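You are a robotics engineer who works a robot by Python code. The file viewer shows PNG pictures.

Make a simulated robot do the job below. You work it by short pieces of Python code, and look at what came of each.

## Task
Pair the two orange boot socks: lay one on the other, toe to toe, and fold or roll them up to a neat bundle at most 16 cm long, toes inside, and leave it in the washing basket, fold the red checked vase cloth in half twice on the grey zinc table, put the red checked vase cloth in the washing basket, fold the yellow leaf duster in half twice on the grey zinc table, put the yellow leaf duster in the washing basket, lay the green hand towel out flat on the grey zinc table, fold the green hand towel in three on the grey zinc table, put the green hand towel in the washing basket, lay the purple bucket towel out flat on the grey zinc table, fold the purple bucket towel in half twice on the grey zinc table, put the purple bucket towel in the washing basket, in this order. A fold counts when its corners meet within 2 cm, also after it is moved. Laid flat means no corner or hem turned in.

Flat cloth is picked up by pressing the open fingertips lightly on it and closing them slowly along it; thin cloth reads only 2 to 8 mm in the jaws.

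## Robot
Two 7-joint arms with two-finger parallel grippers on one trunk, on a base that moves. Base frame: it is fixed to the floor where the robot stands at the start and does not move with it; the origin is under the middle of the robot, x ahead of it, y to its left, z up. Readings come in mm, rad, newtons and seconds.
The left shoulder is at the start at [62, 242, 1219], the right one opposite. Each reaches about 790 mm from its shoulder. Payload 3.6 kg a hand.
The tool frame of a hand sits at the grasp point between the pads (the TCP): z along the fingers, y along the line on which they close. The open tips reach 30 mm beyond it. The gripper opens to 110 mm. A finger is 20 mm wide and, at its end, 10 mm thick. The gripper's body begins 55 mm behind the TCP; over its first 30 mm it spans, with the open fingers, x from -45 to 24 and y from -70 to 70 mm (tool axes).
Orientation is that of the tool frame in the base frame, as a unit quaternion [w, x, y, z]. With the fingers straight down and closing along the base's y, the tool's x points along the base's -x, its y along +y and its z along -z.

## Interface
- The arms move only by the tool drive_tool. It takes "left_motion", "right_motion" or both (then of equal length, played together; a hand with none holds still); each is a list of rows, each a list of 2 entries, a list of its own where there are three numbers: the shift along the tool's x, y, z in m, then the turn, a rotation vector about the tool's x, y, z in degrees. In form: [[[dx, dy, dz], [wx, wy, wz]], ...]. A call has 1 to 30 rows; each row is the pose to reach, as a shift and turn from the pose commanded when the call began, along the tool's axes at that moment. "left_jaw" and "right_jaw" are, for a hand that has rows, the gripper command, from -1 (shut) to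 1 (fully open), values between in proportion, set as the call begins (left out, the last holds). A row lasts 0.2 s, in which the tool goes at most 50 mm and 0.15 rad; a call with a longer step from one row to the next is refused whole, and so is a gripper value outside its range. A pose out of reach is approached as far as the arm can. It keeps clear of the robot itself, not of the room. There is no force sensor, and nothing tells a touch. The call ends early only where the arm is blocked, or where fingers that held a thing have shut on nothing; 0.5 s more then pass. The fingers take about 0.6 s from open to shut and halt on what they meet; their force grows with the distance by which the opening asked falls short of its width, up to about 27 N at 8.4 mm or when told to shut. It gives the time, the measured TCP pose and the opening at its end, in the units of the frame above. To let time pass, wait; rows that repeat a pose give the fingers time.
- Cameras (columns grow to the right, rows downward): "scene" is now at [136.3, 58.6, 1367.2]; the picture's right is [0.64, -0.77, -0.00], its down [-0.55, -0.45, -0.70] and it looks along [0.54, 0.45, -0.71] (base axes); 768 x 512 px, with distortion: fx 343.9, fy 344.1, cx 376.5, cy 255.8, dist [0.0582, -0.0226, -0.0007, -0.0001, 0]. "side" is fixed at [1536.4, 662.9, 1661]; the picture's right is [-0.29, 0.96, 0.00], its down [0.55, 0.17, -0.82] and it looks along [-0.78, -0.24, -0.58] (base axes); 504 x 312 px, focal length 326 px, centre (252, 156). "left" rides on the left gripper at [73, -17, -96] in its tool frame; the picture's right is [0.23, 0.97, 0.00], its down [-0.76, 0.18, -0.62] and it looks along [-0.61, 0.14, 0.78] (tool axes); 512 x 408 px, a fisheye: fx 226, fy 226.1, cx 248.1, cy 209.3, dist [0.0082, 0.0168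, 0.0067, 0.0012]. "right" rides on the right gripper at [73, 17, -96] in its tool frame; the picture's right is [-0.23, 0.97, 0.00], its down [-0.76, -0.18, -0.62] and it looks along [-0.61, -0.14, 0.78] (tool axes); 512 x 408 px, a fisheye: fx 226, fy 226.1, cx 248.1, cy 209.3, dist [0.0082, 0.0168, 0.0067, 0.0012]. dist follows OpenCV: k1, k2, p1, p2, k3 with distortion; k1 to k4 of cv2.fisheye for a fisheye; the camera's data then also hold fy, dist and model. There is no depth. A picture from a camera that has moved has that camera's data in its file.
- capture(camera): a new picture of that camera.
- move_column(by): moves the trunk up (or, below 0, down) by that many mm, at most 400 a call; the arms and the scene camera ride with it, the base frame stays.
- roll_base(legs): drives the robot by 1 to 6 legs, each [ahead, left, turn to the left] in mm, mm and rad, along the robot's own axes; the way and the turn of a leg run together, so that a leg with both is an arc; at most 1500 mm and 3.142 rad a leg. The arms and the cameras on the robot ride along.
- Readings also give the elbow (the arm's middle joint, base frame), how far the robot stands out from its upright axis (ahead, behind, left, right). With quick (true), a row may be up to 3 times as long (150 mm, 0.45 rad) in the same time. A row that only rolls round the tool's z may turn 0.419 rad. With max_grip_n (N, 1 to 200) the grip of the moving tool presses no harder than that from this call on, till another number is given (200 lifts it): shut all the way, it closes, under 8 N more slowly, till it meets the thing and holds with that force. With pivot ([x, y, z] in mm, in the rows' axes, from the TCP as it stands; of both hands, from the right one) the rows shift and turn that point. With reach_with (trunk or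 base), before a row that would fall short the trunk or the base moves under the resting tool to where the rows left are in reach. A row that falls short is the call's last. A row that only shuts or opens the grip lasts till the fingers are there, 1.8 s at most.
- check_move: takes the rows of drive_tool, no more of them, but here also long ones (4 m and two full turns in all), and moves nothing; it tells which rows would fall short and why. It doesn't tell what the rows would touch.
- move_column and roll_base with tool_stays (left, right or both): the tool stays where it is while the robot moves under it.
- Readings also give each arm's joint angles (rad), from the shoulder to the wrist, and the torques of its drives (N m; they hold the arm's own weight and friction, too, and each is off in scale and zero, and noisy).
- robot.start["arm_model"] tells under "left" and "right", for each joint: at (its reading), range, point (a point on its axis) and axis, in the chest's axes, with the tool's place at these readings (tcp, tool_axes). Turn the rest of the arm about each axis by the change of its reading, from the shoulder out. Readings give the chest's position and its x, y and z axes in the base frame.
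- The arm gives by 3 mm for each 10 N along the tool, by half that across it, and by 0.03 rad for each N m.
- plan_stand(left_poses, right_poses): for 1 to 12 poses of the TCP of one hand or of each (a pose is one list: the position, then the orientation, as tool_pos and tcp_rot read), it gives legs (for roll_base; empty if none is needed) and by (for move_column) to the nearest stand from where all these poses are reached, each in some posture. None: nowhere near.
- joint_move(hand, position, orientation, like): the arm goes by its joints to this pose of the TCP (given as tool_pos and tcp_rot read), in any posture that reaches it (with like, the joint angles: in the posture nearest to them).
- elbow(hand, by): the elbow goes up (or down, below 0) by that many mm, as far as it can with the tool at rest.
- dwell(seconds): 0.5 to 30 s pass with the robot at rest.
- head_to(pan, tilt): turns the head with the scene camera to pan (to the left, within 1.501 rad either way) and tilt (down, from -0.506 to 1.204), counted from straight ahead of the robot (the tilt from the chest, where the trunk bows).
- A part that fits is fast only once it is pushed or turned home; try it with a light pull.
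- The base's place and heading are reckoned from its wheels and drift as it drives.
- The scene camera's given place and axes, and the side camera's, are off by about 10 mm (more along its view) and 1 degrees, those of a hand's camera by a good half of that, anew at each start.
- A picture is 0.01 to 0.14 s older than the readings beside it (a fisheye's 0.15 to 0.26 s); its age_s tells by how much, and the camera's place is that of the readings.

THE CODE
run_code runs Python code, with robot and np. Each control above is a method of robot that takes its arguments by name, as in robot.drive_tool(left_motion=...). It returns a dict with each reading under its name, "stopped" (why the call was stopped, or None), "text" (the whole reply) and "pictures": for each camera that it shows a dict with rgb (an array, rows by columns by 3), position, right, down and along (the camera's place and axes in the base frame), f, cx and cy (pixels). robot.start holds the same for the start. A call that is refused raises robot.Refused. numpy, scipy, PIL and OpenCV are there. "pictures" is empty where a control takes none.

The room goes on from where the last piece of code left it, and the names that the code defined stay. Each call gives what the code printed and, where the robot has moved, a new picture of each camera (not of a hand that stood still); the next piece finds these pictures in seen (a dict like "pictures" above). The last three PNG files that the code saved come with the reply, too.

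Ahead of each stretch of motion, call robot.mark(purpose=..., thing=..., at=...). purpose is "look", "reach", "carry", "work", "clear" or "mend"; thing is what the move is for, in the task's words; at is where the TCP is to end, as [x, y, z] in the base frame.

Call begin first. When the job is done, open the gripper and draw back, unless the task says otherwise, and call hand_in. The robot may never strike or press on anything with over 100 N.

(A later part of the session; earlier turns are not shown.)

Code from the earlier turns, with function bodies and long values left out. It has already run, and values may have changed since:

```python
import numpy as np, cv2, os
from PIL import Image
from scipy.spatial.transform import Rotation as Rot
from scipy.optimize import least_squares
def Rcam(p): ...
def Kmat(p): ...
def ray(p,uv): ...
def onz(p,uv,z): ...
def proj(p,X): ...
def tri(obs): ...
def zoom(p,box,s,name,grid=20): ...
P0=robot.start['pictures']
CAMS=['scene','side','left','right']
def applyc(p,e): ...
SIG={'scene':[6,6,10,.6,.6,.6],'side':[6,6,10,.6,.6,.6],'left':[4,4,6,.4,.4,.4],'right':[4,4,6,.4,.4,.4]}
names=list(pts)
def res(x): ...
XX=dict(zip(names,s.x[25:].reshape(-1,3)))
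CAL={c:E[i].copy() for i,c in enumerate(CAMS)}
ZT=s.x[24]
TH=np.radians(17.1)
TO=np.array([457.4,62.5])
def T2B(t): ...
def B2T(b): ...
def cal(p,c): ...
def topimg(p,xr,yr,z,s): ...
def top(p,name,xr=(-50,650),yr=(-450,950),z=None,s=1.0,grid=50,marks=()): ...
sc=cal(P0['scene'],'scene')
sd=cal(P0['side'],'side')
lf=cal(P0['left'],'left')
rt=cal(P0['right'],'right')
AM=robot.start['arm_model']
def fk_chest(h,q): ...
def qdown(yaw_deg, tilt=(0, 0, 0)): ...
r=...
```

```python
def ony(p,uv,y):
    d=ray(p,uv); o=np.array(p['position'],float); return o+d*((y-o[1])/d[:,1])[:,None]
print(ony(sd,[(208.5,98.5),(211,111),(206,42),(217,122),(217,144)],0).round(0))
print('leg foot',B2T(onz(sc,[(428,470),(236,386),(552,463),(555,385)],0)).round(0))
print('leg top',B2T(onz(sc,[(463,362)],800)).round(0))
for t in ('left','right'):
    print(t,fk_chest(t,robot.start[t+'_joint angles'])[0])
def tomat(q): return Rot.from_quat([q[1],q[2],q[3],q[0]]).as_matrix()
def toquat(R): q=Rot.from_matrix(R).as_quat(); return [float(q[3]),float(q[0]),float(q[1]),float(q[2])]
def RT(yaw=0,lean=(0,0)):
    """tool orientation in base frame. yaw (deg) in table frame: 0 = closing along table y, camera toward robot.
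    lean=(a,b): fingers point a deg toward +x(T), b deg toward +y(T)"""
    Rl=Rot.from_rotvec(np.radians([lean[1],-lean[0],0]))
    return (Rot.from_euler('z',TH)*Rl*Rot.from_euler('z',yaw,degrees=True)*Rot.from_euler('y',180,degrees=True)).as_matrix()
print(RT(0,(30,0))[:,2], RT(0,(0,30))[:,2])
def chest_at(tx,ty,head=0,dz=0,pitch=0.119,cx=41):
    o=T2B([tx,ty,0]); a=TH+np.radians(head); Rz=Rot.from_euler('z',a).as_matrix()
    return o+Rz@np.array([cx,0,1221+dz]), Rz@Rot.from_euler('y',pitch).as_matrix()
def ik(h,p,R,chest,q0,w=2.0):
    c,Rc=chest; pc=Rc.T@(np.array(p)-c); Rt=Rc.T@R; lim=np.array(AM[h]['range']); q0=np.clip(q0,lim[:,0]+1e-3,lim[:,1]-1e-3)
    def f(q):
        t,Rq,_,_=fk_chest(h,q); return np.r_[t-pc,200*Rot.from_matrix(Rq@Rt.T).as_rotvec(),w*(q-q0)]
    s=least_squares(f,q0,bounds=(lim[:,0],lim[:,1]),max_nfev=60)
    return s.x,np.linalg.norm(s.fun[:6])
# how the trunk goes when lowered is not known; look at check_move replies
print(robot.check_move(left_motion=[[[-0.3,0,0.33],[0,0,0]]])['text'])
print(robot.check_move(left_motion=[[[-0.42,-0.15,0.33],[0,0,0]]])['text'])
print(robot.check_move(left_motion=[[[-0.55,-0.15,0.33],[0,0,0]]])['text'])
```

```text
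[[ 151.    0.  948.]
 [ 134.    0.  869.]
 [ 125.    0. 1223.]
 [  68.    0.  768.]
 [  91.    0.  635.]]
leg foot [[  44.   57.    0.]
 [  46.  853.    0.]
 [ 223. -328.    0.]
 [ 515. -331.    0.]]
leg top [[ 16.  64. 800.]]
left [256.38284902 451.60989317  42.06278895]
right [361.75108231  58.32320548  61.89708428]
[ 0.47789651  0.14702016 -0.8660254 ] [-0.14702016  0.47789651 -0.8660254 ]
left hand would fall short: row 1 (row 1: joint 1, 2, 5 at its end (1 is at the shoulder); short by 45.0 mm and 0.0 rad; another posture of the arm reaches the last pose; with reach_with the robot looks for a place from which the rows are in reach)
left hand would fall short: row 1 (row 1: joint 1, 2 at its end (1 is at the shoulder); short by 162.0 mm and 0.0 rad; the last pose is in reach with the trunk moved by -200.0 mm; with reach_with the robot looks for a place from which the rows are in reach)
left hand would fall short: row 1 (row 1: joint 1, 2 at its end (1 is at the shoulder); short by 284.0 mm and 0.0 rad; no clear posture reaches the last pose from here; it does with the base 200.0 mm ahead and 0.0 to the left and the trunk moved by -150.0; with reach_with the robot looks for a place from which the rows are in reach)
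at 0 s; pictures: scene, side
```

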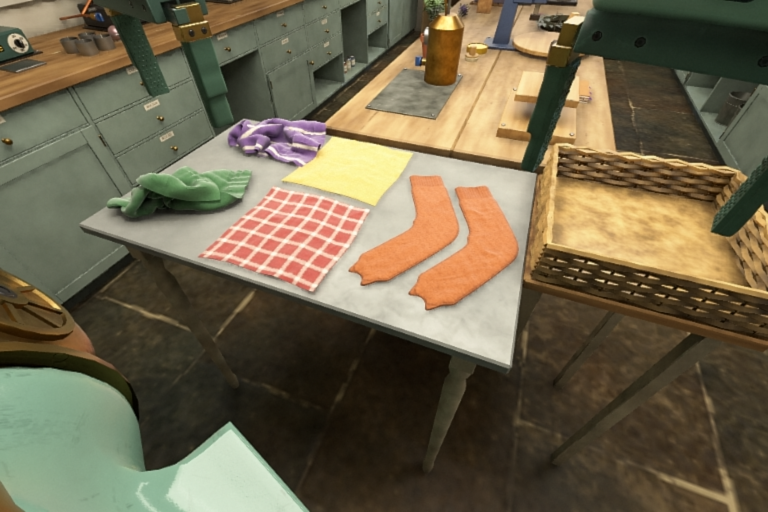

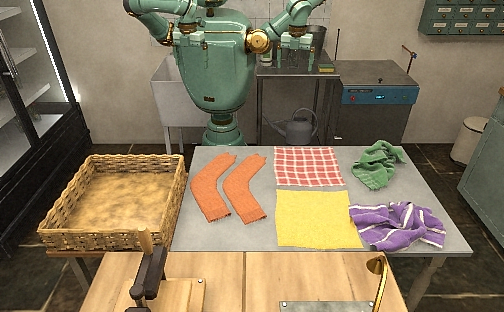

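```python
np.set_printoptions(suppress=True,linewidth=200)
def ik_all(h,p,R,chest,n=40,seed=0):
    rng=np.random.default_rng(seed); lim=np.array(AM[h]['range']); out=[]
    for i in range(n):
        q0=rng.uniform(lim[:,0],lim[:,1]); q,e=ik(h,p,R,chest,q0,w=0.02)
        if e<1: 
            P=fk_chest(h,q)[2]; el=chest[0]+chest[1]@P[3]
            out.append((q,np.minimum(q-lim[:,0],lim[:,1]-q).min(),B2T(el)))
    return out
ch=chest_at(-225,200)
for h,t in (('left',[150,330,894]),('right',[150,70,894])):
    o=ik_all(h,T2B(t),RT(0),ch,n=50)
    o.sort(key=lambda a:(np.sign(a[0][5]),a[2][2]))
    print(h)
    for q,m,el in o: print(q.round(2),round(m,2),el.round(0))
```

```text
left
[ 0.62  0.41 -0.78  2.06  1.97 -2.81  2.28] 0.05 [ -5. 547. 971.]
[ 0.67  0.45 -0.84  2.06  1.91 -2.69  2.21] 0.18 [  3. 557. 981.]
[ 0.9   0.58 -1.12  2.06  1.8  -2.28  2.07] 0.46 [  37.  591. 1032.]
[ 0.98  0.61 -1.21  2.06  1.78 -2.17  2.05] 0.46 [  47.  598. 1049.]
[ 1.08  0.64 -1.33  2.06  1.76 -2.05  2.02] 0.46 [  59.  604. 1071.]
[ 1.08  0.64 -1.34  2.06  1.76 -2.04  2.02] 0.46 [  59.  605. 1072.]
[ 1.22  0.66 -1.5   2.06  1.75 -1.88  2.  ] 0.46 [  73.  608. 1102.]
[ 1.71  0.57 -2.07  2.06  1.72 -1.34  1.91] 0.46 [ 113.  587. 1211.]
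[ 2.03  0.32 -2.47  2.06  1.75 -0.86  1.83] 0.1 [ 127.  524. 1298.]
[ 0.61  0.4  -0.77  2.06  2.55  2.86  2.85] 0.0 [ -7. 544. 968.]
[ 1.09  0.64 -1.35  2.06 -2.74  2.03 -2.48] 0.13 [  60.  605. 1074.]
[ 1.2   0.65 -1.47  2.06 -2.62  1.91 -2.37] 0.24 [  71.  608. 1096.]
[ 1.37  0.65 -1.67  2.06 -2.47  1.73 -2.23] 0.4 [  86.  608. 1132.]
[ 2.04  0.31 -2.49  2.06 -1.83  0.83 -1.75] 0.08 [ 127.  519. 1302.]
[ 2.06  0.29 -2.5   2.06 -1.81  0.81 -1.75] 0.06 [ 128.  515. 1306.]
right
[ 0.62  0.41 -0.78  2.06  1.98 -2.82  2.28] 0.04 [  -5. -147.  970.]
[ 0.7   0.48 -0.89  2.06  1.88 -2.6   2.18] 0.26 [  10. -165.  989.]
[ 0.89  0.58 -1.11  2.06  1.8  -2.29  2.08] 0.46 [  37. -191. 1030.]
[ 1.    0.62 -1.24  2.06  1.78 -2.15  2.05] 0.46 [  50. -200. 1053.]
[ 1.04  0.63 -1.29  2.06  1.77 -2.09  2.04] 0.46 [  55. -202. 1063.]
[ 1.13  0.64 -1.39  2.06  1.76 -1.99  2.02] 0.46 [  64. -206. 1082.]
[ 1.25  0.65 -1.53  2.06  1.75 -1.86  1.99] 0.46 [  76. -209. 1106.]
[ 1.72  0.56 -2.07  2.06  1.72 -1.33  1.91] 0.46 [ 113. -187. 1212.]
[ 2.03  0.32 -2.47  2.06  1.75 -0.85  1.83] 0.1 [ 127. -123. 1299.]
[ 0.61  0.4  -0.77  2.06  2.55  2.86  2.86] 0.0 [  -7. -144.  968.]
[ 1.05  0.63 -1.3   2.06 -2.79  2.08 -2.52] 0.08 [  56. -203. 1065.]
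[ 1.22  0.65 -1.49  2.06 -2.61  1.89 -2.36] 0.26 [  73. -208. 1100.]
[ 1.37  0.65 -1.67  2.06 -2.47  1.73 -2.23] 0.4 [  87. -208. 1133.]
[ 2.05  0.3  -2.49  2.06 -1.82  0.83 -1.75] 0.08 [ 128. -118. 1303.]
[ 2.05  0.29 -2.5   2.06 -1.81  0.81 -1.75] 0.07 [ 128. -115. 1305.]
at 0 s; pictures: none, as the robot has not moved
```

```python
for x in range(600,900,25):
    dx=-(x-303)/1000
    t=robot.check_move(left_motion=[[[dx,-0.21,0.338],[0,0,0]]])['text']
    print(x,t[t.find('rad;'):][:130])
```

```text
600 rad; another posture of the arm reaches the last pose; with reach_with the robot looks for a place from which the rows are in reac
625 rad; another posture of the arm reaches the last pose; with reach_with the robot looks for a place from which the rows are in reac
650 rad; another posture of the arm reaches the last pose; with reach_with the robot looks for a place from which the rows are in reac
675 rad; the last pose is in reach with the trunk moved by -150.0 mm; with reach_with the robot looks for a place from which the rows 
700 rad; the last pose is in reach with the trunk moved by -250.0 mm; with reach_with the robot looks for a place from which the rows 
725 rad; the last pose is in reach with the trunk moved by -200.0 mm; with reach_with the robot looks for a place from which the rows 
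750 rad; the last pose is in reach with the trunk moved by -250.0 mm; with reach_with the robot looks for a place from which the rows 
775 rad; no clear posture reaches the last pose from here; it does with the base 100.0 mm ahead and 0.0 to the left and the trunk move
800 rad; no clear posture reaches the last pose from here; it does with the base 100.0 mm ahead and 0.0 to the left and the trunk move
825 rad; no clear posture reaches the last pose from here; it does with the base 200.0 mm ahead and 0.0 to the left and the trunk move
850 rad; no clear posture reaches the last pose from here; it does with the base 200.0 mm ahead and 0.0 to the left and the trunk move
875 rad; no clear posture reaches the last pose from here; it does with the base 200.0 mm ahead and 0.0 to the left and the trunk move
at 0 s; pictures: scene, side
```

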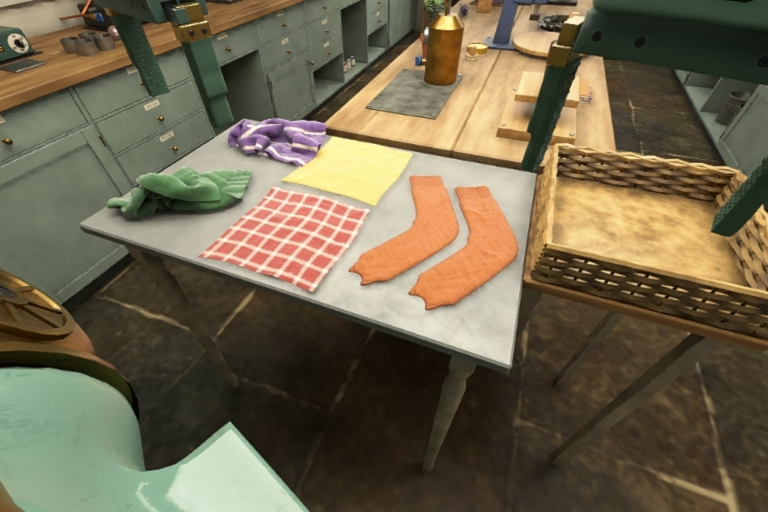

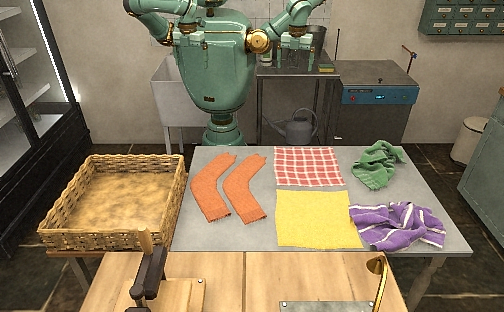

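```python
S=dict(robot.start)
LOG=[]
def upd(r):
    global S
    for k,v in r.items():
        if k not in ('pictures',): S[k]=v
    LOG.append({k:v for k,v in r.items() if k!='pictures'})
    if r.get('stopped'): print('STOPPED:',r['stopped'])
    return r
def goto_leg(tx,ty,head=0):
    x,y,h=S['robot x, y, heading']; g=T2B([tx,ty,0])[:2]-[x,y]; th=TH+np.radians(head)-h
    d=np.array([np.cos(h)*g[0]+np.sin(h)*g[1],-np.sin(h)*g[0]+np.cos(h)*g[1]])
    if abs(th)>1e-3:
        V=np.array([[np.sin(th),-(1-np.cos(th))],[1-np.cos(th),np.sin(th)]])/th; d=np.linalg.solve(V,d)
    return [float(d[0]),float(d[1]),float(th)]
SIDE_T=(TO.copy(),TH)
robot.mark(purpose='reach',thing='orange boot socks',at=[float(v) for v in T2B([120,130,1000])])
r=upd(robot.move_column(by=-100)); print(r['text'])
```

```text
t: 1.8
left_tool_pos: [318.7, 452.2, 1121.1]
left_tcp_rot: [-0.017, 0.0, 1.0, 0.005]
left_finger_gap: 110.0
left_joint angles: [0.682, 2.192, -0.223, 2.037, 2.857, -1.99, 0.909]
left_joint torques: [2.95, 8.19, 3.72, -4.77, -0.07, 0.1, 0.12]
left_elbow: [41.0, 499.2, 1288.0]
right_tool_pos: [408.6, 59.2, 1140.3]
right_tcp_rot: [0.002, 0.004, 1.0, 0.002]
right_finger_gap: 110.0
right_joint angles: [2.431, 0.035, -1.634, 1.482, -1.557, 1.941, -2.328]
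right_joint torques: [11.25, 3.3, 5.73, -4.02, -0.25, -0.05, 0.03]
right_elbow: [346.1, -223.0, 1306.0]
trunk travel left (down, up): [-234.0, 529.0]
robot x, y, heading: [2.2, 0.8, 0.002]
stands out: [460.0, 270.0, 570.0, 300.0]
chest position: [76.0, 0.2, 1122.4]
chest axes: [[0.9775, 0.0, -0.211], [0.0, 1.0, -0.0002], [0.211, 0.0002, 0.9775]]
head pan, tilt: [0.689, 0.789]
the left hand was carried 16.0 mm aside
at 2 s; pictures: scene, right, left, side
```

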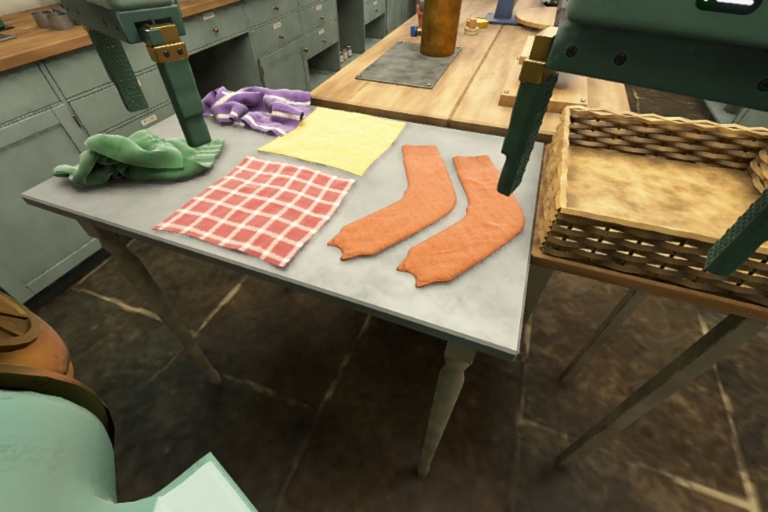

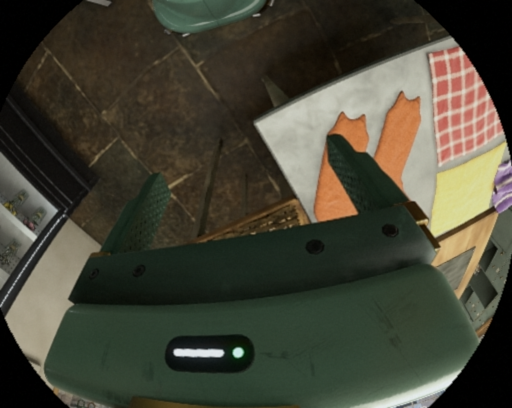

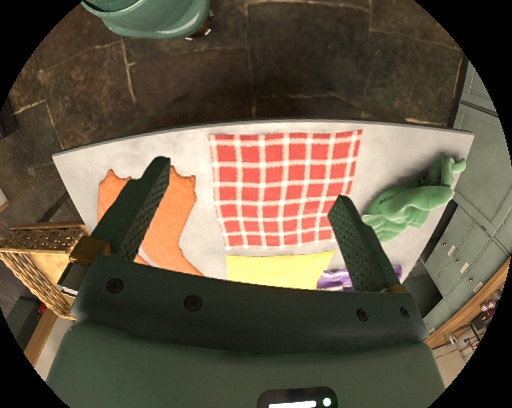

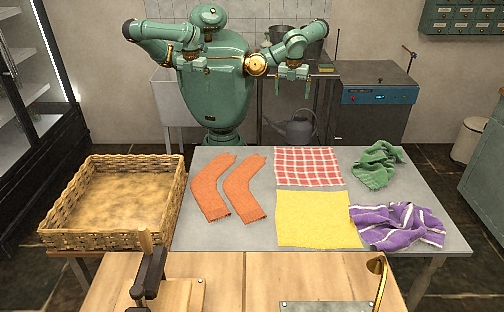

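```python
P1=dict(seen)
leg=goto_leg(-230,40); print(leg)
r=upd(robot.roll_base(legs=[leg])); 
r=upd(robot.head_to(pan=0.3,tilt=0.65)); print(r['text'])
```

```text
[226.7514261329888, -1.5321217016588748, 0.2964513020910304]
t: 6.2
left_tool_pos: [407.1, 555.9, 1119.9]
left_tcp_rot: [-0.018, -0.142, 0.99, 0.003]
left_finger_gap: 110.0
left_joint angles: [0.682, 2.19, -0.223, 2.037, 2.855, -1.988, 0.909]
left_joint torques: [3.62, 8.81, 3.63, -4.45, -0.01, 0.02, 0.08]
left_elbow: [127.0, 522.1, 1287.9]
right_tool_pos: [605.1, 204.5, 1139.2]
right_tcp_rot: [0.001, -0.138, 0.99, 0.001]
right_finger_gap: 110.0
right_joint angles: [2.429, 0.033, -1.634, 1.48, -1.559, 1.941, -2.33]
right_joint torques: [11.84, 3.87, 6.01, -3.89, -0.16, 0.05, -0.02]
right_elbow: [624.0, -83.8, 1305.0]
trunk travel left (down, up): [-235.0, 528.0]
robot x, y, heading: [228.9, 31.1, 0.287]
stands out: [470.0, 300.0, 570.0, 300.0]
chest position: [302.0, 53.7, 1122.4]
chest axes: [[0.9373, 0.2767, -0.2118], [-0.2831, 0.9591, -0.0002], [0.2031, 0.0602, 0.9773]]
head pan, tilt: [0.3, 0.649]
at 6 s; pictures: scene, right, left, side
```

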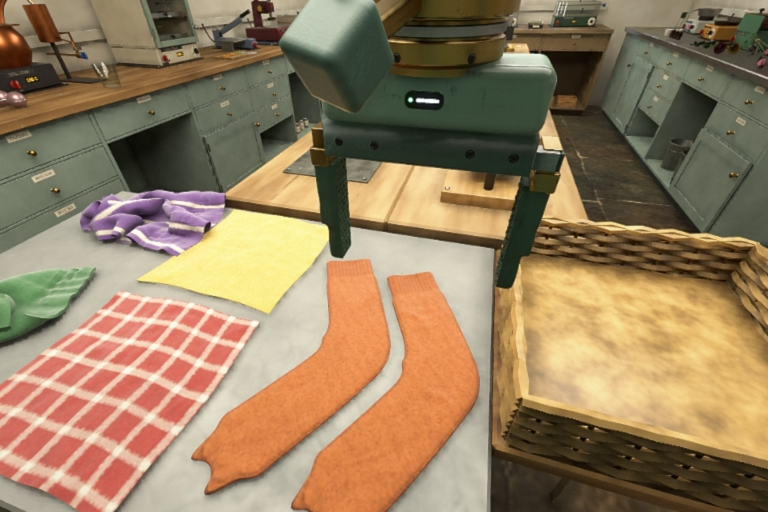

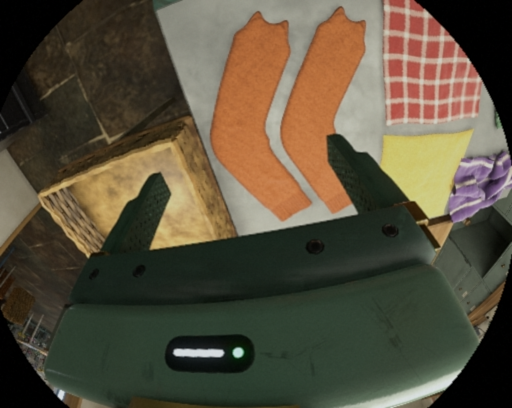

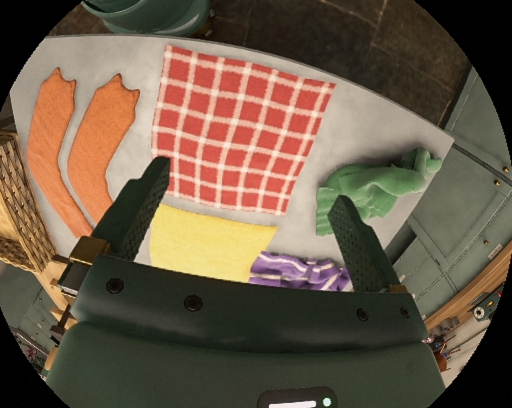

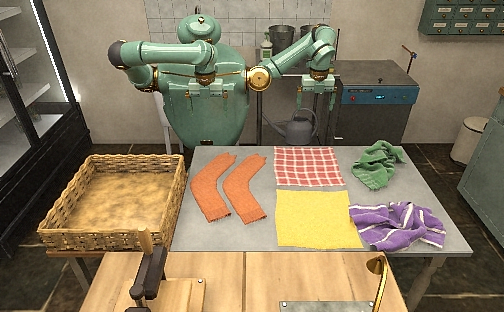

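```python
P2=dict(seen)
ims=[top(cal(P2[c],c),None,xr=(-30,600),yr=(-30,640),s=1) for c in ('scene','right','left')]
Image.fromarray(np.hstack(ims[:2])).save('a.png'); Image.fromarray(np.hstack([ims[2],top(cal(P1['left'],'left'),None,xr=(-30,600),yr=(-30,640),s=1)])).save('b.png')
def fingerpts(gap):
    o=[]
    for sgn in (1,-1):
        o.append([[x,sgn*(gap/2+y),30] for x,y in ((10,0),(10,10),(-10,10),(-10,0))])
    return np.array(o)
def toolpts(h,pp,St=None):
    St=St or S
    return np.array(St[h+'_tool_pos'])+np.array(pp)@tomat(St[h+'_tcp_rot']).T
def drawf(p,h,box,s,St=None):
    St=St or S
    x0,y0,x1,y1=box
    c=cv2.resize(np.ascontiguousarray(p['rgb'][y0:y1,x0:x1]),None,fx=s,fy=s,interpolation=cv2.INTER_CUBIC)
    for f in fingerpts(St[h+'_finger_gap']):
        uv=(proj(p,toolpts(h,f,St))-[x0,y0]+.5)*s
        cv2.polylines(c,[uv.round().astype(np.int32)],True,(255,0,0),1)
    return c
Image.fromarray(np.vstack([drawf(cal(P2['right'],'right'),'right',(120,110,400,230),4),drawf(cal(P2['left'],'left'),'left',(120,130,400,250),4),drawf(cal(P2['scene'],'scene'),'right',(280,210,560,310),4)])).save('c.png')
```

```text
at 6 s; pictures: a.png, b.png, c.png
```

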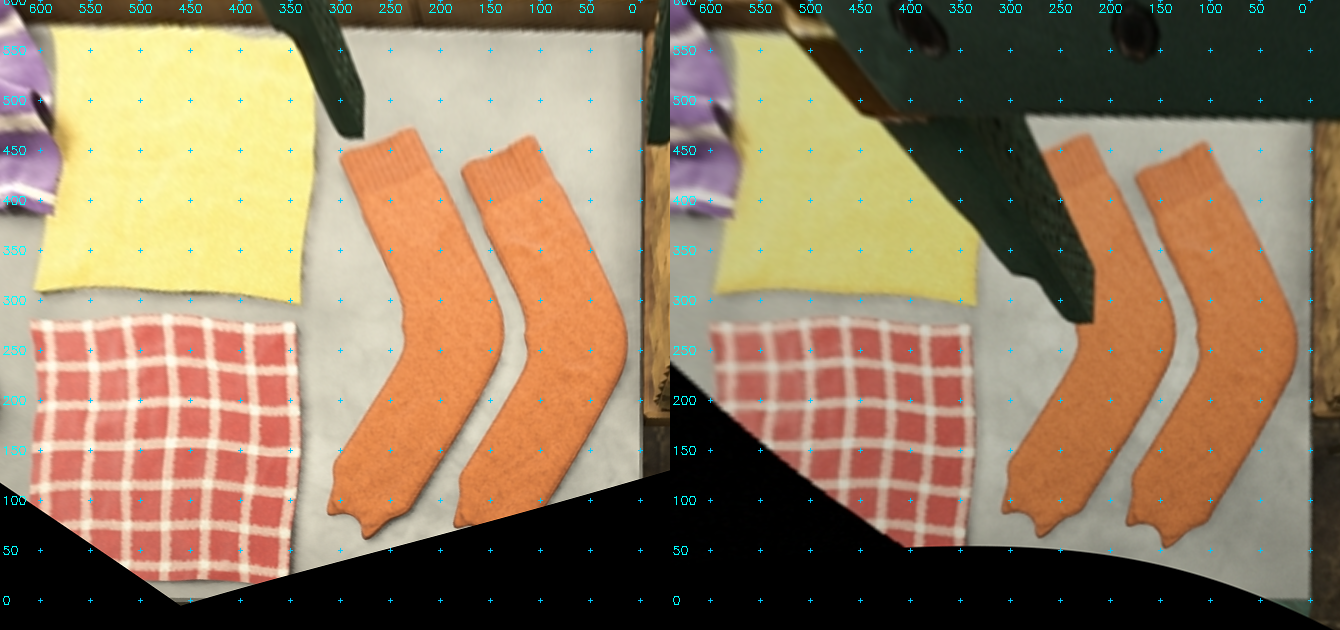

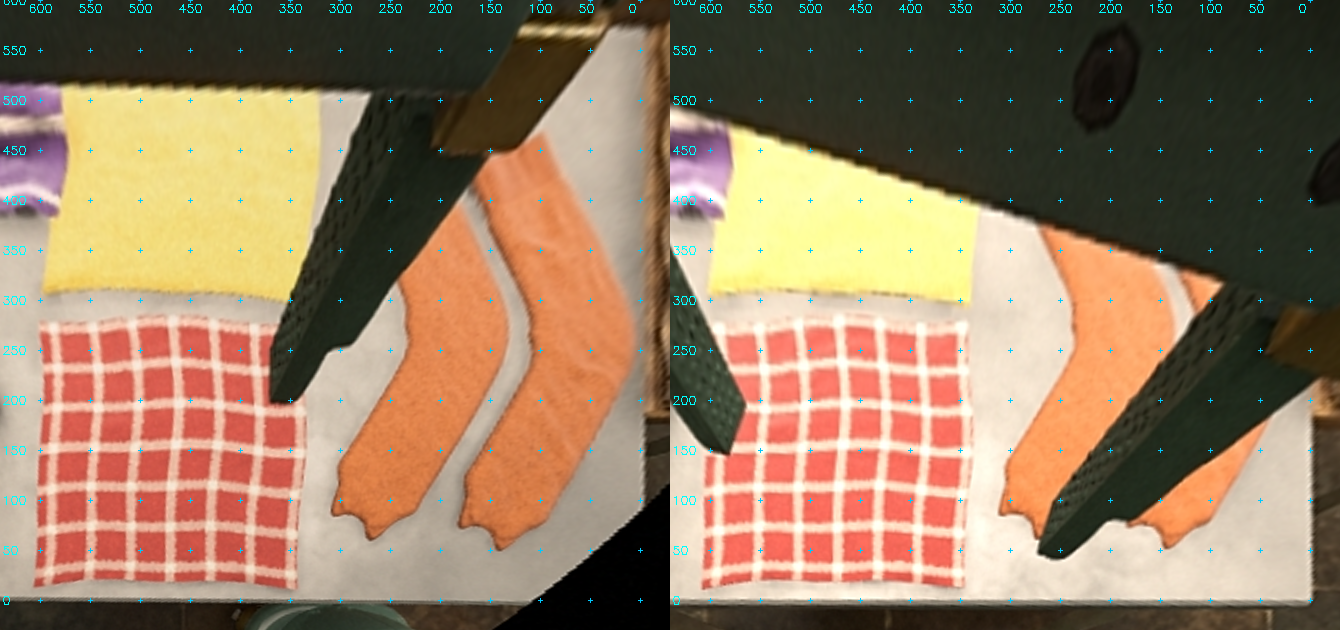

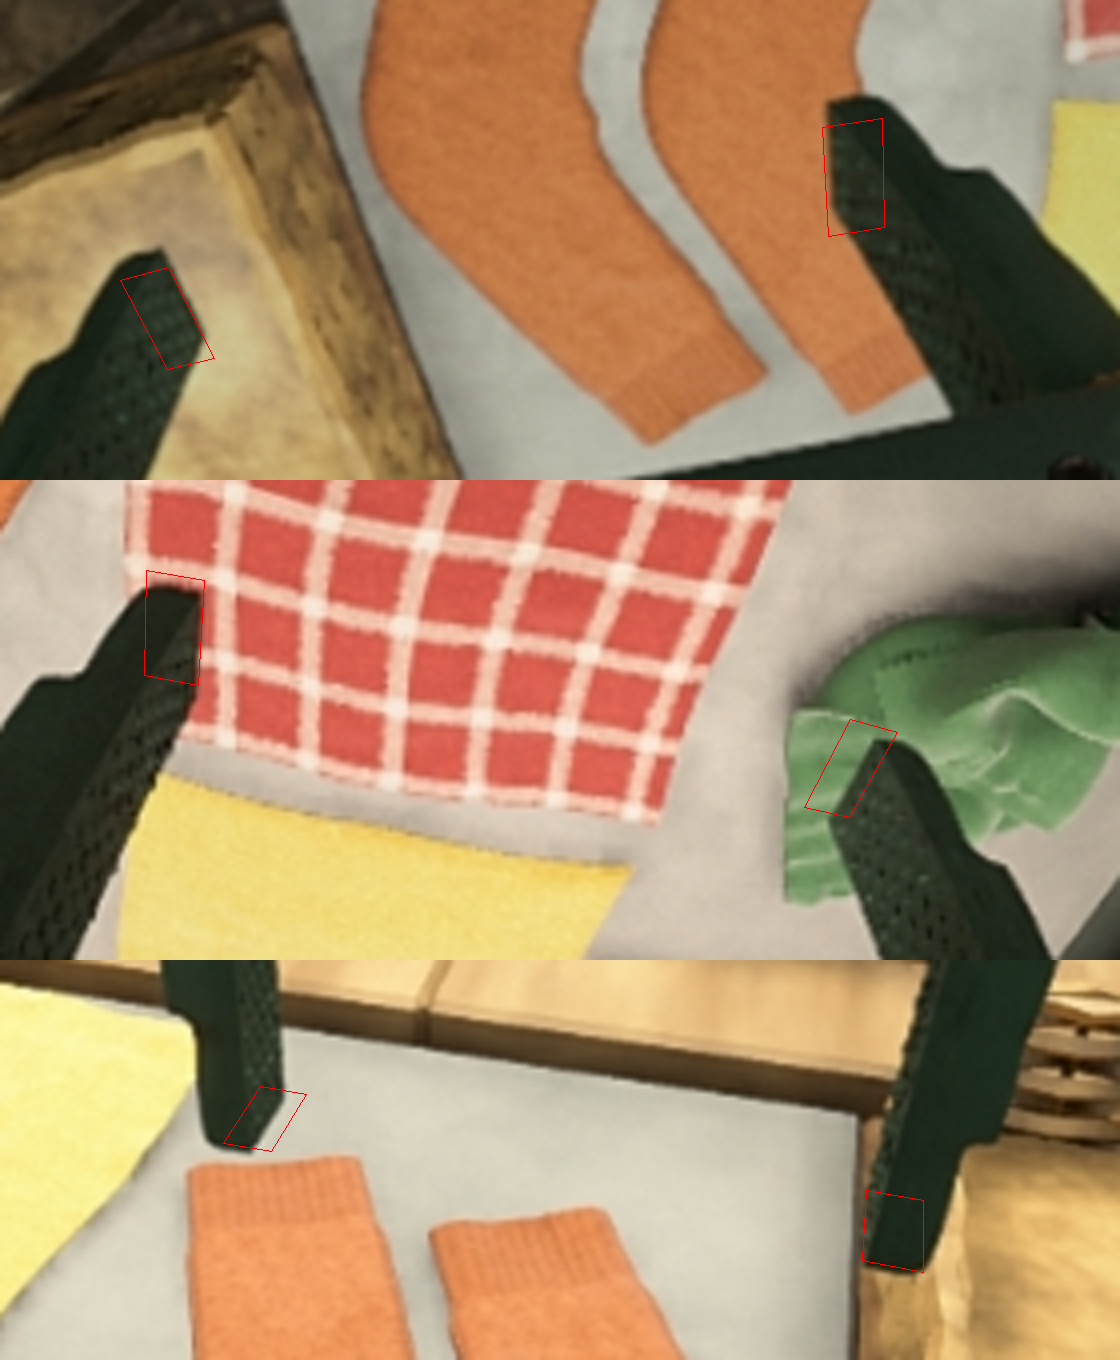

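```python
def feat(im):
    g=im.astype(np.float32); return cv2.GaussianBlur(g,(0,0),1.2)
xr=(-40,610); yr=(-40,950)
ref=feat(topimg(cal(P0['scene'],'scene'),xr,yr,ZT+2,1))
F=[(x,y,'r') for x in (30,72,112,155,195,237,272) for y in (352,392,432,472,512,552,592)]
F+=[(296,341,'r'),(304,600,'r'),(555,330,'r'),(55,146,'s'),(76,184,'s'),(63,273,'s'),(87,310,'s'),(0,0,'t'),(0,913,'t'),(568,2,'t')]
OBS=[]
pics={(i,c):P[c] for i,P in enumerate((P0,P1,P2)) for c in CAMS if not(c=='side' and i>0)}
for key,p in pics.items():
    pc=cal(p,key[1]); im=feat(topimg(pc,xr,yr,ZT+2,1)); n=0
    for j,(x,y,k) in enumerate(F):
        r0=int(xr[1]-x); c0=int(yr[1]-y); w=16; m=13
        t=ref[r0-w:r0+w+1,c0-w:c0+w+1]; sreg=im[r0-w-m:r0+w+m+1,c0-w-m:c0+w+m+1]
        if sreg.shape[:2]!=(2*(w+m)+1,)*2: continue
        cc=cv2.matchTemplate(sreg,t,cv2.TM_CCOEFF_NORMED); a,b=np.unravel_index(cc.argmax(),cc.shape)
        if cc.max()<0.85 or min(a,b)==0 or max(a,b)==2*m: continue
        da=(cc[a-1,b]-cc[a+1,b])/(2*(cc[a-1,b]-2*cc[a,b]+cc[a+1,b])); db=(cc[a,b-1]-cc[a,b+1])/(2*(cc[a,b-1]-2*cc[a,b]+cc[a,b+1]))
        uv=proj(pc,T2B([x-(a+da-m),y-(b+db-m),ZT+2]))[0]; OBS.append((key,j,uv)); n+=1
    print(key,n,end='; ')
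FING=[((2,'right'),'right',[(10,55,30),(-10,55,30),(10,-55,30),(-10,-55,30)],[(326.6,135.4),(327.9,162.6),(160.1,171.6),(170.6,194.4)]),
((2,'left'),'left',[(10,-55,30),(-10,-55,30),(10,55,30),(-10,55,30)],[(169.9,157.4),(168.1,183.9),(339.1,194.4),(327.1,214.6)]),
((2,'scene'),'right',[(10,55,30),(-10,55,30),(10,-55,30)],[(342.4,257.4),(350.6,245.1),(495.6,286.1)])]
S2=dict(S); keys=list(pics); nF=len(F)
byk={k:[(j,uv) for kk,j,uv in OBS if kk==k] for k in keys}
def res2(x,verbose=False):
    E=x[:24].reshape(4,6); zt=x[24]; hr=x[25]; od=x[26:29]; pe=x[29:29+6*len(keys)].reshape(-1,6); XY=x[29+6*len(keys):].reshape(-1,2); r=[]
    Z=np.array([zt+{'r':hr,'s':hr+1.5,'t':0}[f[2]] for f in F]); X=np.c_[XY,Z]
    for i,c in enumerate(CAMS): r+=list(E[i]/SIG[c])
    r+=[(hr-2.5)/1]+list(od/[4,4,0.4])
    for i,k in enumerate(keys):
        hand=k[1] in('left','right'); r+=list(pe[i]/([2,2,2,.2,.2,.2] if hand else [.7,.7,.7,.07,.07,.07]))
        pc=applyc(applyc(pics[k],E[CAMS.index(k[1])]),pe[i]); Xk=X
        if k[0]==2: Xk=(X-[229,31,0])@Rot.from_euler('z',od[2],degrees=True).as_matrix().T+[229+od[0],31+od[1],0]
        if byk[k]:
            J=[j for j,_ in byk[k]]; e=proj(pc,Xk[J])-np.array([uv for _,uv in byk[k]]); r+=list(e.ravel()/0.8)
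            if verbose: print(k,'rms',np.sqrt((e**2).mean()).round(2),pe[i].round(2))
    for k,h,tp,uv in FING:
        e=proj(applyc(pics[k],E[CAMS.index(k[1])]),toolpts(h,tp,S2))-uv; r+=list(e.ravel()/(0.8 if k[1]==h else 4))
        if verbose: print('finger',k,e.round(1).tolist())
    r+=list(((XY-XY0)/50).ravel())
    return np.array(r)
XY0=T2B(np.array([[f[0],f[1],0] for f in F]))[:,:2]
x0=np.r_[np.array([CAL[c] for c in CAMS]).ravel(),ZT,2.5,np.zeros(3),np.zeros(6*len(keys)),XY0.ravel()]
s=least_squares(res2,x0,loss='soft_l1'); res2(s.x,True)
print(s.x[:24].reshape(4,6).round(2),s.x[24:29].round(2)); cov=np.linalg.inv(s.jac.T@s.jac); print('sd z',np.sqrt(cov[24,24]))
XY=s.x[29+6*len(keys):].reshape(-1,2); print((B2T(XY)-B2T(XY0))[[0,6,24,42,48,49,50,51,52,55,56,57,58]].round(1))
```

```text
(0, 'scene') 59; (0, 'side') 49; (0, 'left') 52; (0, 'right') 49; (1, 'scene') 59; (1, 'left') 42; (1, 'right') 35; (2, 'scene') 47; (2, 'left') 49; (2, 'right') 37; (0, 'scene') rms 0.15 [-0.14 -0.11  0.05  0.01 -0.    0.01]
(0, 'side') rms 0.2 [-0.03  0.04  0.01 -0.   -0.   -0.  ]
(0, 'left') rms 0.19 [ 0.44  1.22 -0.71 -0.06  0.03 -0.02]
(0, 'right') rms 0.16 [ 0.23 -0.6  -0.43  0.01  0.03 -0.06]
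(1, 'scene') rms 0.22 [ 0.12  0.13 -0.25 -0.   -0.    0.01]
(1, 'left') rms 0.18 [-0.28  1.32  0.41 -0.07  0.03 -0.04]
(1, 'right') rms 0.19 [ 0.11 -0.37  0.18 -0.05 -0.   -0.03]
(2, 'scene') rms 0.27 [-0.02  0.3   0.2  -0.02  0.01 -0.02]
(2, 'left') rms 0.27 [-0.37  2.29 -0.23  0.08 -0.   -0.09]
(2, 'right') rms 0.21 [-0.22 -0.83 -0.51  0.02  0.04 -0.02]
finger (2, 'right') [[-0.1, 0.1], [0.0, 1.1], [-0.4, -0.7], [0.6, -0.0]]
finger (2, 'left') [[0.1, -1.1], [0.4, 0.2], [-0.1, -0.9], [-0.5, 1.4]]
finger (2, 'scene') [[1.1, -1.8], [2.0, -4.2], [-1.3, -1.8]]
[[ 1.11  4.38 11.79 -0.35  0.22  0.57]
 [-2.    3.19  1.01 -0.07 -0.17 -0.06]
 [-3.5  -6.37  3.95  0.16  0.08 -0.53]
 [ 3.67  6.33  3.24 -0.48  0.34 -0.03]] [860.25   2.59  -0.17  -0.02  -0.33]
sd z 2.066419447288546
[[ 1.5 -2.6]
 [ 0.3 -5.5]
 [-0.1 -3.5]
 [ 0.3 -2. ]
 [-1.5 -4.3]
 [ 1.5 -1.4]
 [-1.4 -3.9]
 [-0.1 -0.5]
 [ 2.8 -1.6]
 [ 1.7 -2.7]
 [ 6.1 -2. ]
 [-0.3 -7. ]
 [10.3  0.5]]
at 6 s; pictures: none, as the robot has not moved
```

```python
for i,c in enumerate(CAMS): CAL[c]=s.x[6*i:6*i+6].copy()
ZT=860.3
od=s.x[26:29]
TO=(Rot.from_euler('z',od[2],degrees=True).apply(np.r_[SIDE_T[0],0]-[229,31,0])+[229+od[0],31+od[1],0])[:2]; TH=SIDE_T[1]+np.radians(od[2])
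def Rz(a): return Rot.from_euler('z',a).as_matrix()
def pic(c,p=None):
    """calibrated picture with its pose in the table frame, z measured from the table top"""
    p=cal(p if p is not None else seen[c],c); to,th=(SIDE_T if c=='side' else (TO,TH)); q=dict(p); M=Rz(-th)
    q['position']=M@(np.array(p['position'])-[to[0],to[1],ZT])
    for k in('right','down','along'): q[k]=M@p[k]
    q['cam']=c; return q
def cap(c):
    r=robot.capture(camera=c); return pic(c,r['pictures'][c])
def topimg(p,xr,yr,z,s):
    xs=np.arange(xr[1],xr[0],-1/s); ys=np.arange(yr[1],yr[0],-1/s)
    Xg,Yg=np.meshgrid(xs,ys,indexing='ij')
    uv=proj(p,np.stack([Xg.ravel(),Yg.ravel(),np.full(Xg.size,z)],1)).astype(np.float32)
    return cv2.remap(np.ascontiguousarray(p['rgb']),uv[:,0].reshape(Xg.shape),uv[:,1].reshape(Xg.shape),cv2.INTER_CUBIC)
def top(p,name=None,xr=(-50,650),yr=(-450,950),z=2,s=1.0,grid=50,marks=()):
    im=topimg(p,xr,yr,z,s)
    gx=range(int(np.ceil(xr[0]/grid))*grid,int(xr[1])+1,grid); gy=range(int(np.ceil(yr[0]/grid))*grid,int(yr[1])+1,grid)
    for x in gx:
        r=int(round((xr[1]-x)*s)); cv2.putText(im,str(x),(2,r+4),0,0.4,(0,255,255),1)
        for y in gy:
            c=int(round((yr[1]-y)*s)); cv2.drawMarker(im,(c,r),(0,200,255),cv2.MARKER_CROSS,5,1)
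    for y in gy: cv2.putText(im,str(y),(int((yr[1]-y)*s)-12,12),0,0.4,(0,255,255),1)
    for m in marks: cv2.drawMarker(im,(int(round((yr[1]-m[1])*s)),int(round((xr[1]-m[0])*s))),(0,0,255),cv2.MARKER_TILTED_CROSS,10,1)
    if name: Image.fromarray(im).save(name)
    return im
def save(name,ims,ax=1): Image.fromarray(np.concatenate(ims,ax)).save(name)
# poses: (tip position in table frame with z above the table, rotation in table frame)
def OR(yaw=0,lean=0,dirn=0):
    """fingers down, yaw 0 = closing along table y with the camera toward the robot; then leaned so that fingers point by `lean` deg toward azimuth dirn"""
    a=np.radians(dirn); ax=np.array([np.sin(a),-np.cos(a),0])
    return (Rot.from_rotvec(ax*np.radians(lean))*Rot.from_euler('z',yaw,degrees=True)*Rot.from_euler('y',180,degrees=True)).as_matrix()
def toB(p,R):
    p=np.array(p,float)-30*R[:,2]; return Rz(TH)@p+[TO[0],TO[1],ZT], Rz(TH)@R
def fromB(p,R):
    R=Rz(-TH)@R; return Rz(-TH)@(np.array(p,float)-[TO[0],TO[1],ZT])+30*R[:,2], R
def meas(h): return fromB(S[h+'_tool_pos'],tomat(S[h+'_tcp_rot']))
CMD={}
def sync(hs=('left','right')):
    for h in hs: CMD[h]=(np.array(S[h+'_tool_pos'],float),tomat(S[h+'_tcp_rot']))
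sync()
def cur(h): return fromB(*CMD[h])
def mark(purpose,thing,p,R=None):
    robot.mark(purpose=purpose,thing=thing,at=[float(round(v,1)) for v in toB(p,OR() if R is None else R)[0]])
def chest(): return np.array(S['chest position']),np.array(S['chest axes']).T
def status():
    for h in('left','right'):
        p,R=meas(h); pc,Rc=cur(h)
        print(h,'tip',p.round(1),'err',(p-pc).round(1),'rot',np.degrees(Rot.from_matrix(R@Rc.T).as_rotvec()).round(1),'gap',S[h+'_finger_gap'],'q',np.round(S[h+'_joint angles'],2),'tau',np.round(S[h+'_joint torques'],1),'el',fromB(S[h+'_elbow'],np.zeros((3,3)))[0].round(0))
def rows_for(h,poses):
    p0,R0=CMD[h]; rows=[]
    for p,R in poses:
        pb,Rb=toB(p,R); rows.append([[float(v) for v in R0.T@(pb-p0)/1000],[float(v) for v in np.degrees(Rot.from_matrix(R0.T@Rb).as_rotvec())]])
    return rows
def jaw(g): return float(np.clip(g/55-1,-1,1))
def play(L=None,R=None,lg=None,rg=None,check=False,**kw):
    """L,R: lists of poses, one per row"""
    n=max(len(L or []),len(R or [])); P={}
    if L or lg is not None: P['left']=list(L or [cur('left')])
    if R or rg is not None: P['right']=list(R or [cur('right')])
    n=max(n,1)
    for h in P: P[h]+= [P[h][-1]]*(n-len(P[h]))
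    if check:
        st=max(1,int(np.ceil(n/30))); idx=list(range(n-1,-1,-st))[::-1]
        t=robot.check_move(**{h+'_motion':rows_for(h,[P[h][i] for i in idx]) for h in P})['text']; print('check:',t); return t
    nc=int(np.ceil(n/30)); b=np.linspace(0,n,nc+1).round().astype(int)
    for i in range(nc):
        a={h+'_motion':rows_for(h,P[h][b[i]:b[i+1]]) for h in P}
        if i==0:
            if lg is not None: a['left_jaw']=jaw(lg)
            if rg is not None: a['right_jaw']=jaw(rg)
        r=upd(robot.drive_tool(**a,**kw))
        extra=[l for l in r['text'].split('\n') if not any(l.startswith(k) for k in ('t:','left_','right_','trunk tr','robot x','stands','chest ','head pan'))]
        if extra: print(extra)
        if r['stopped']: sync(list(P)); return False
        for h in P: CMD[h]=toB(*P[h][b[i+1]-1])
    return True
from scipy.spatial.transform import Slerp
from scipy.interpolate import PchipInterpolator
def paths(keys,v=160,w=0.55,nmin=2,ease=True):
    """keys: dict hand -> list of poses (same length); smooth path from the commanded pose; v mm/s, w rad/s"""
    K={h:[cur(h)]+list(k) for h,k in keys.items()}; m=len(next(iter(K.values())))
    vv=np.broadcast_to(v,(m-1,)); T=[0]
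    for i in range(m-1):
        d=max(max(np.linalg.norm((np.array(K[h][i+1][0])-30*K[h][i+1][1][:,2])-(np.array(K[h][i][0])-30*K[h][i][1][:,2]))/vv[i],Rot.from_matrix(K[h][i+1][1]@K[h][i][1].T).magnitude()/w) for h in K)
        T.append(T[-1]+max(d,0.02))
    T=np.array(T); n=max(nmin,int(np.ceil(T[-1]/0.2))+(1 if ease else 0))
    while True:
        st=np.ones(n)
        if ease and n>2: st[0]=.55; st[-1]=.45
        ts=np.minimum(np.cumsum(st)/st.sum()*T[-1],T[-1]); out={}; ok=True
        for h in K:
            Pp=np.array([k[0] for k in K[h]],float)
            ps=PchipInterpolator(T,Pp)(ts); Rs=Slerp(T,Rot.from_matrix([k[1] for k in K[h]]))(ts).as_matrix()
            out[h]=list(zip(ps,Rs)); al=[K[h][0]]+out[h]
            for a,b in zip(al,al[1:]):
                if np.linalg.norm((a[0]-30*a[1][:,2])-(b[0]-30*b[1][:,2]))>48 or Rot.from_matrix(a[1]@b[1].T).magnitude()>0.143: ok=False
        if ok: return out
        n+=1
def go(L=None,R=None,lg=None,rg=None,v=160,w=0.62,nmin=2,ease=True,check=False,hold=0,**kw):
    keys={}
    if L: keys['left']=L
    if R: keys['right']=R
    o=paths(keys,v,w,nmin,ease)
    for h in o: o[h]+=[o[h][-1]]*hold
    return play(o.get('left'),o.get('right'),lg,rg,check,**kw)
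def posture(h,pose,q0=None,ch=None,w=1.0):
    q0=np.array([1.3,0.55,-1.6,1.7,1.75,-1.8,2.0]) if q0 is None else np.array(q0)
    ch=ch or chest(); q,e=ik(h,*toB(*pose),ch,q0,w=w); P=fk_chest(h,q)[2]
    return q,e,np.array([fromB(ch[0]+ch[1]@p,np.zeros((3,3)))[0] for p in P])
def jmove(h,pose,like):
    p,R=toB(*pose); r=upd(robot.joint_move(hand=h,position=[float(v) for v in p],orientation=toquat(R),like=[float(v) for v in like])); CMD[h]=(p,R); 
    if r['stopped']: sync([h])
    return r
save('a.png',[top(pic('right',P2['right']),xr=(20,500),yr=(-20,340),s=2,z=5),top(pic('scene',P2['scene']),xr=(20,500),yr=(-20,340),s=2,z=5)])
im=topimg(pic('right',P2['right']),(20,500),(-20,340),5,1).astype(int); status()
```

```text
left tip [ 93.5 488.6 229.6] err [0. 0. 0.] rot [0. 0. 0.] gap 110.0 q [ 0.68  2.19 -0.22  2.04  2.86 -1.99  0.91] tau [ 3.6  8.8  3.6 -4.4 -0.   0.   0.1] el [-183.  537.  428.]
right tip [182.8  94.7 248.9] err [0. 0. 0.] rot [0. 0. 0.] gap 110.0 q [ 2.43  0.03 -1.63  1.48 -1.56  1.94 -2.33] tau [11.8  3.9  6.  -3.9 -0.2  0.  -0. ] el [ 118. -187.  445.]
at 6 s; pictures: a.png
```

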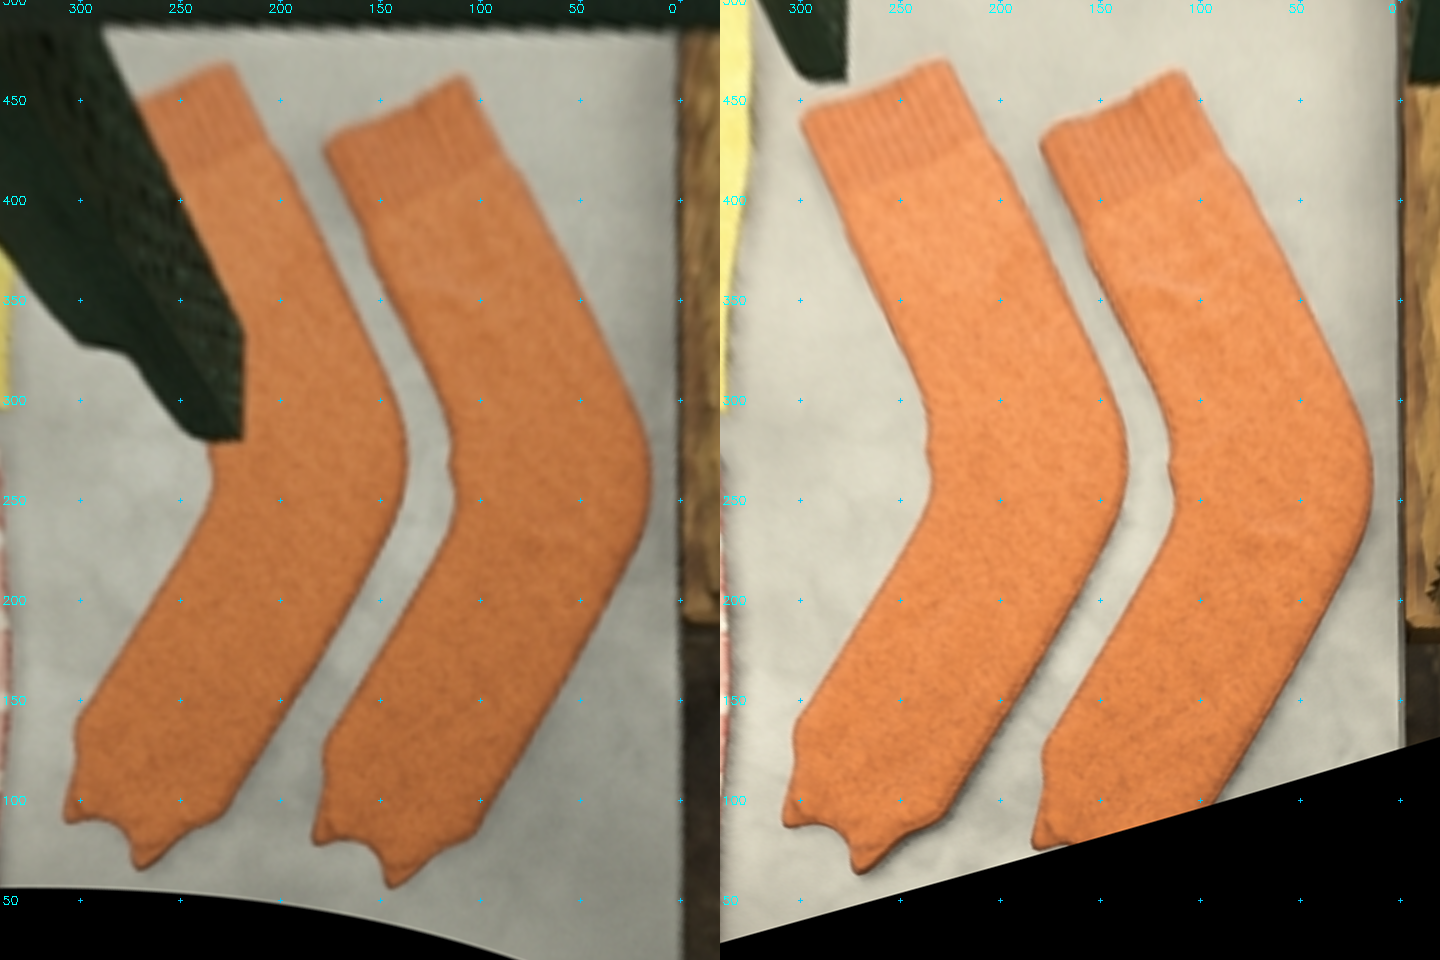

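```python
def segd(a,b,c,d):
    t=np.linspace(0,1,25)[:,None]; A=a+(b-a)*t; B=c+(d-c)*t; return np.linalg.norm(A[:,None]-B[None],axis=2).min()
def armgap(PL,PR,pl,pr):
    L=[PL[1],PL[3],PL[5],pl[0]-85*pl[1][:,2]]; R=[PR[1],PR[3],PR[5],pr[0]-85*pr[1][:,2]]
    return min(segd(L[i],L[i+1],R[j],R[j+1]) for i in range(3) for j in range(3))
RL=OR(25,15,25); RR=OR(58,15,58)
for pl,pr in [(([390,118,70],RL),([130,127,70],RR)),(([390,118,3],RL),([130,127,3],RR)),(([399,238,15],RL),([140,251,15],RR))]:
    pl=(np.array(pl[0],float),pl[1]); pr=(np.array(pr[0],float),pr[1])
    ql,el,PL=posture('left',pl,q0=[1.6,0.3,-1.4,1.2,1.75,-1.8,2.0]); qr,er,PR=posture('right',pr,q0=[1.6,0.3,-1.4,1.5,1.75,-1.8,1.0])
    print('L',ql.round(2),round(el,1),PL[[1,3,5]].round(0).tolist()); print('R',qr.round(2),round(er,1),PR[[1,3,5]].round(0).tolist(), armgap(PL,PR,pl,pr))
```

```text
L [ 1.78  0.27 -1.48  1.35  1.95 -2.01  2.17] 0.0 [[-130.0, 279.0, 258.0], [178.0, 334.0, 259.0], [338.0, 94.0, 283.0]]
R [ 1.79  0.07 -1.49  2.03  1.96 -1.79  1.5 ] 0.0 [[-133.0, -204.0, 258.0], [180.0, -199.0, 262.0], [100.0, 79.0, 283.0]] 198.4252819471537
L [ 1.64  0.27 -1.48  1.34  1.78 -1.91  2.12] 0.0 [[-130.0, 279.0, 258.0], [175.0, 333.0, 216.0], [338.0, 94.0, 216.0]]
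R [ 1.59  0.08 -1.56  2.02  1.75 -1.8   1.48] 0.0 [[-133.0, -204.0, 258.0], [174.0, -200.0, 197.0], [100.0, 79.0, 216.0]] 199.8339584267782
L [ 1.62  0.57 -1.42  1.48  1.78 -1.89  1.94] 0.0 [[-130.0, 279.0, 258.0], [146.0, 421.0, 217.0], [347.0, 214.0, 228.0]]
R [ 1.6  -0.31 -1.52  1.52  1.76 -1.79  1.36] 0.0 [[-133.0, -204.0, 258.0], [151.0, -83.0, 206.0], [110.0, 203.0, 228.0]] 171.11518299916878
at 6 s; pictures: none, as the robot has not moved
```

```python
pr=(np.array([130,127,85.]),RR); pl=(np.array([390,118,85.]),RL)
mark('reach','orange boot socks',*pr)
jmove('right',pr,[1.85,0.07,-1.49,2.03,2.0,-1.79,1.5])
mark('reach','orange boot socks',*pl)
jmove('left',pl,[1.82,0.27,-1.48,1.35,1.98,-2.01,2.17])
status(); print(S['t'],S['chest position'])
```

```text
left tip [390.1 117.9  84.8] err [ 0.1 -0.1 -0.2] rot [-0.1  0.2 -0.2] gap 110.0 q [ 1.83  0.27 -1.51  1.35  2.   -2.01  2.16] tau [15.2  0.5  4.5  0.9 -0.3  0.   0. ] el [177. 334. 274.]
right tip [130.5 127.5  84.4] err [ 0.5  0.5 -0.6] rot [-0.1 -0.1 -0. ] gap 110.0 q [ 1.88  0.07 -1.52  2.02  2.   -1.72  1.48] tau [11.1  0.8  7.8 -1.  -0.4  0.1 -0. ] el [ 179. -199.  291.]
14.7 [302.4, 53.7, 1122.1]
at 15 s; pictures: scene, right, left, side
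```

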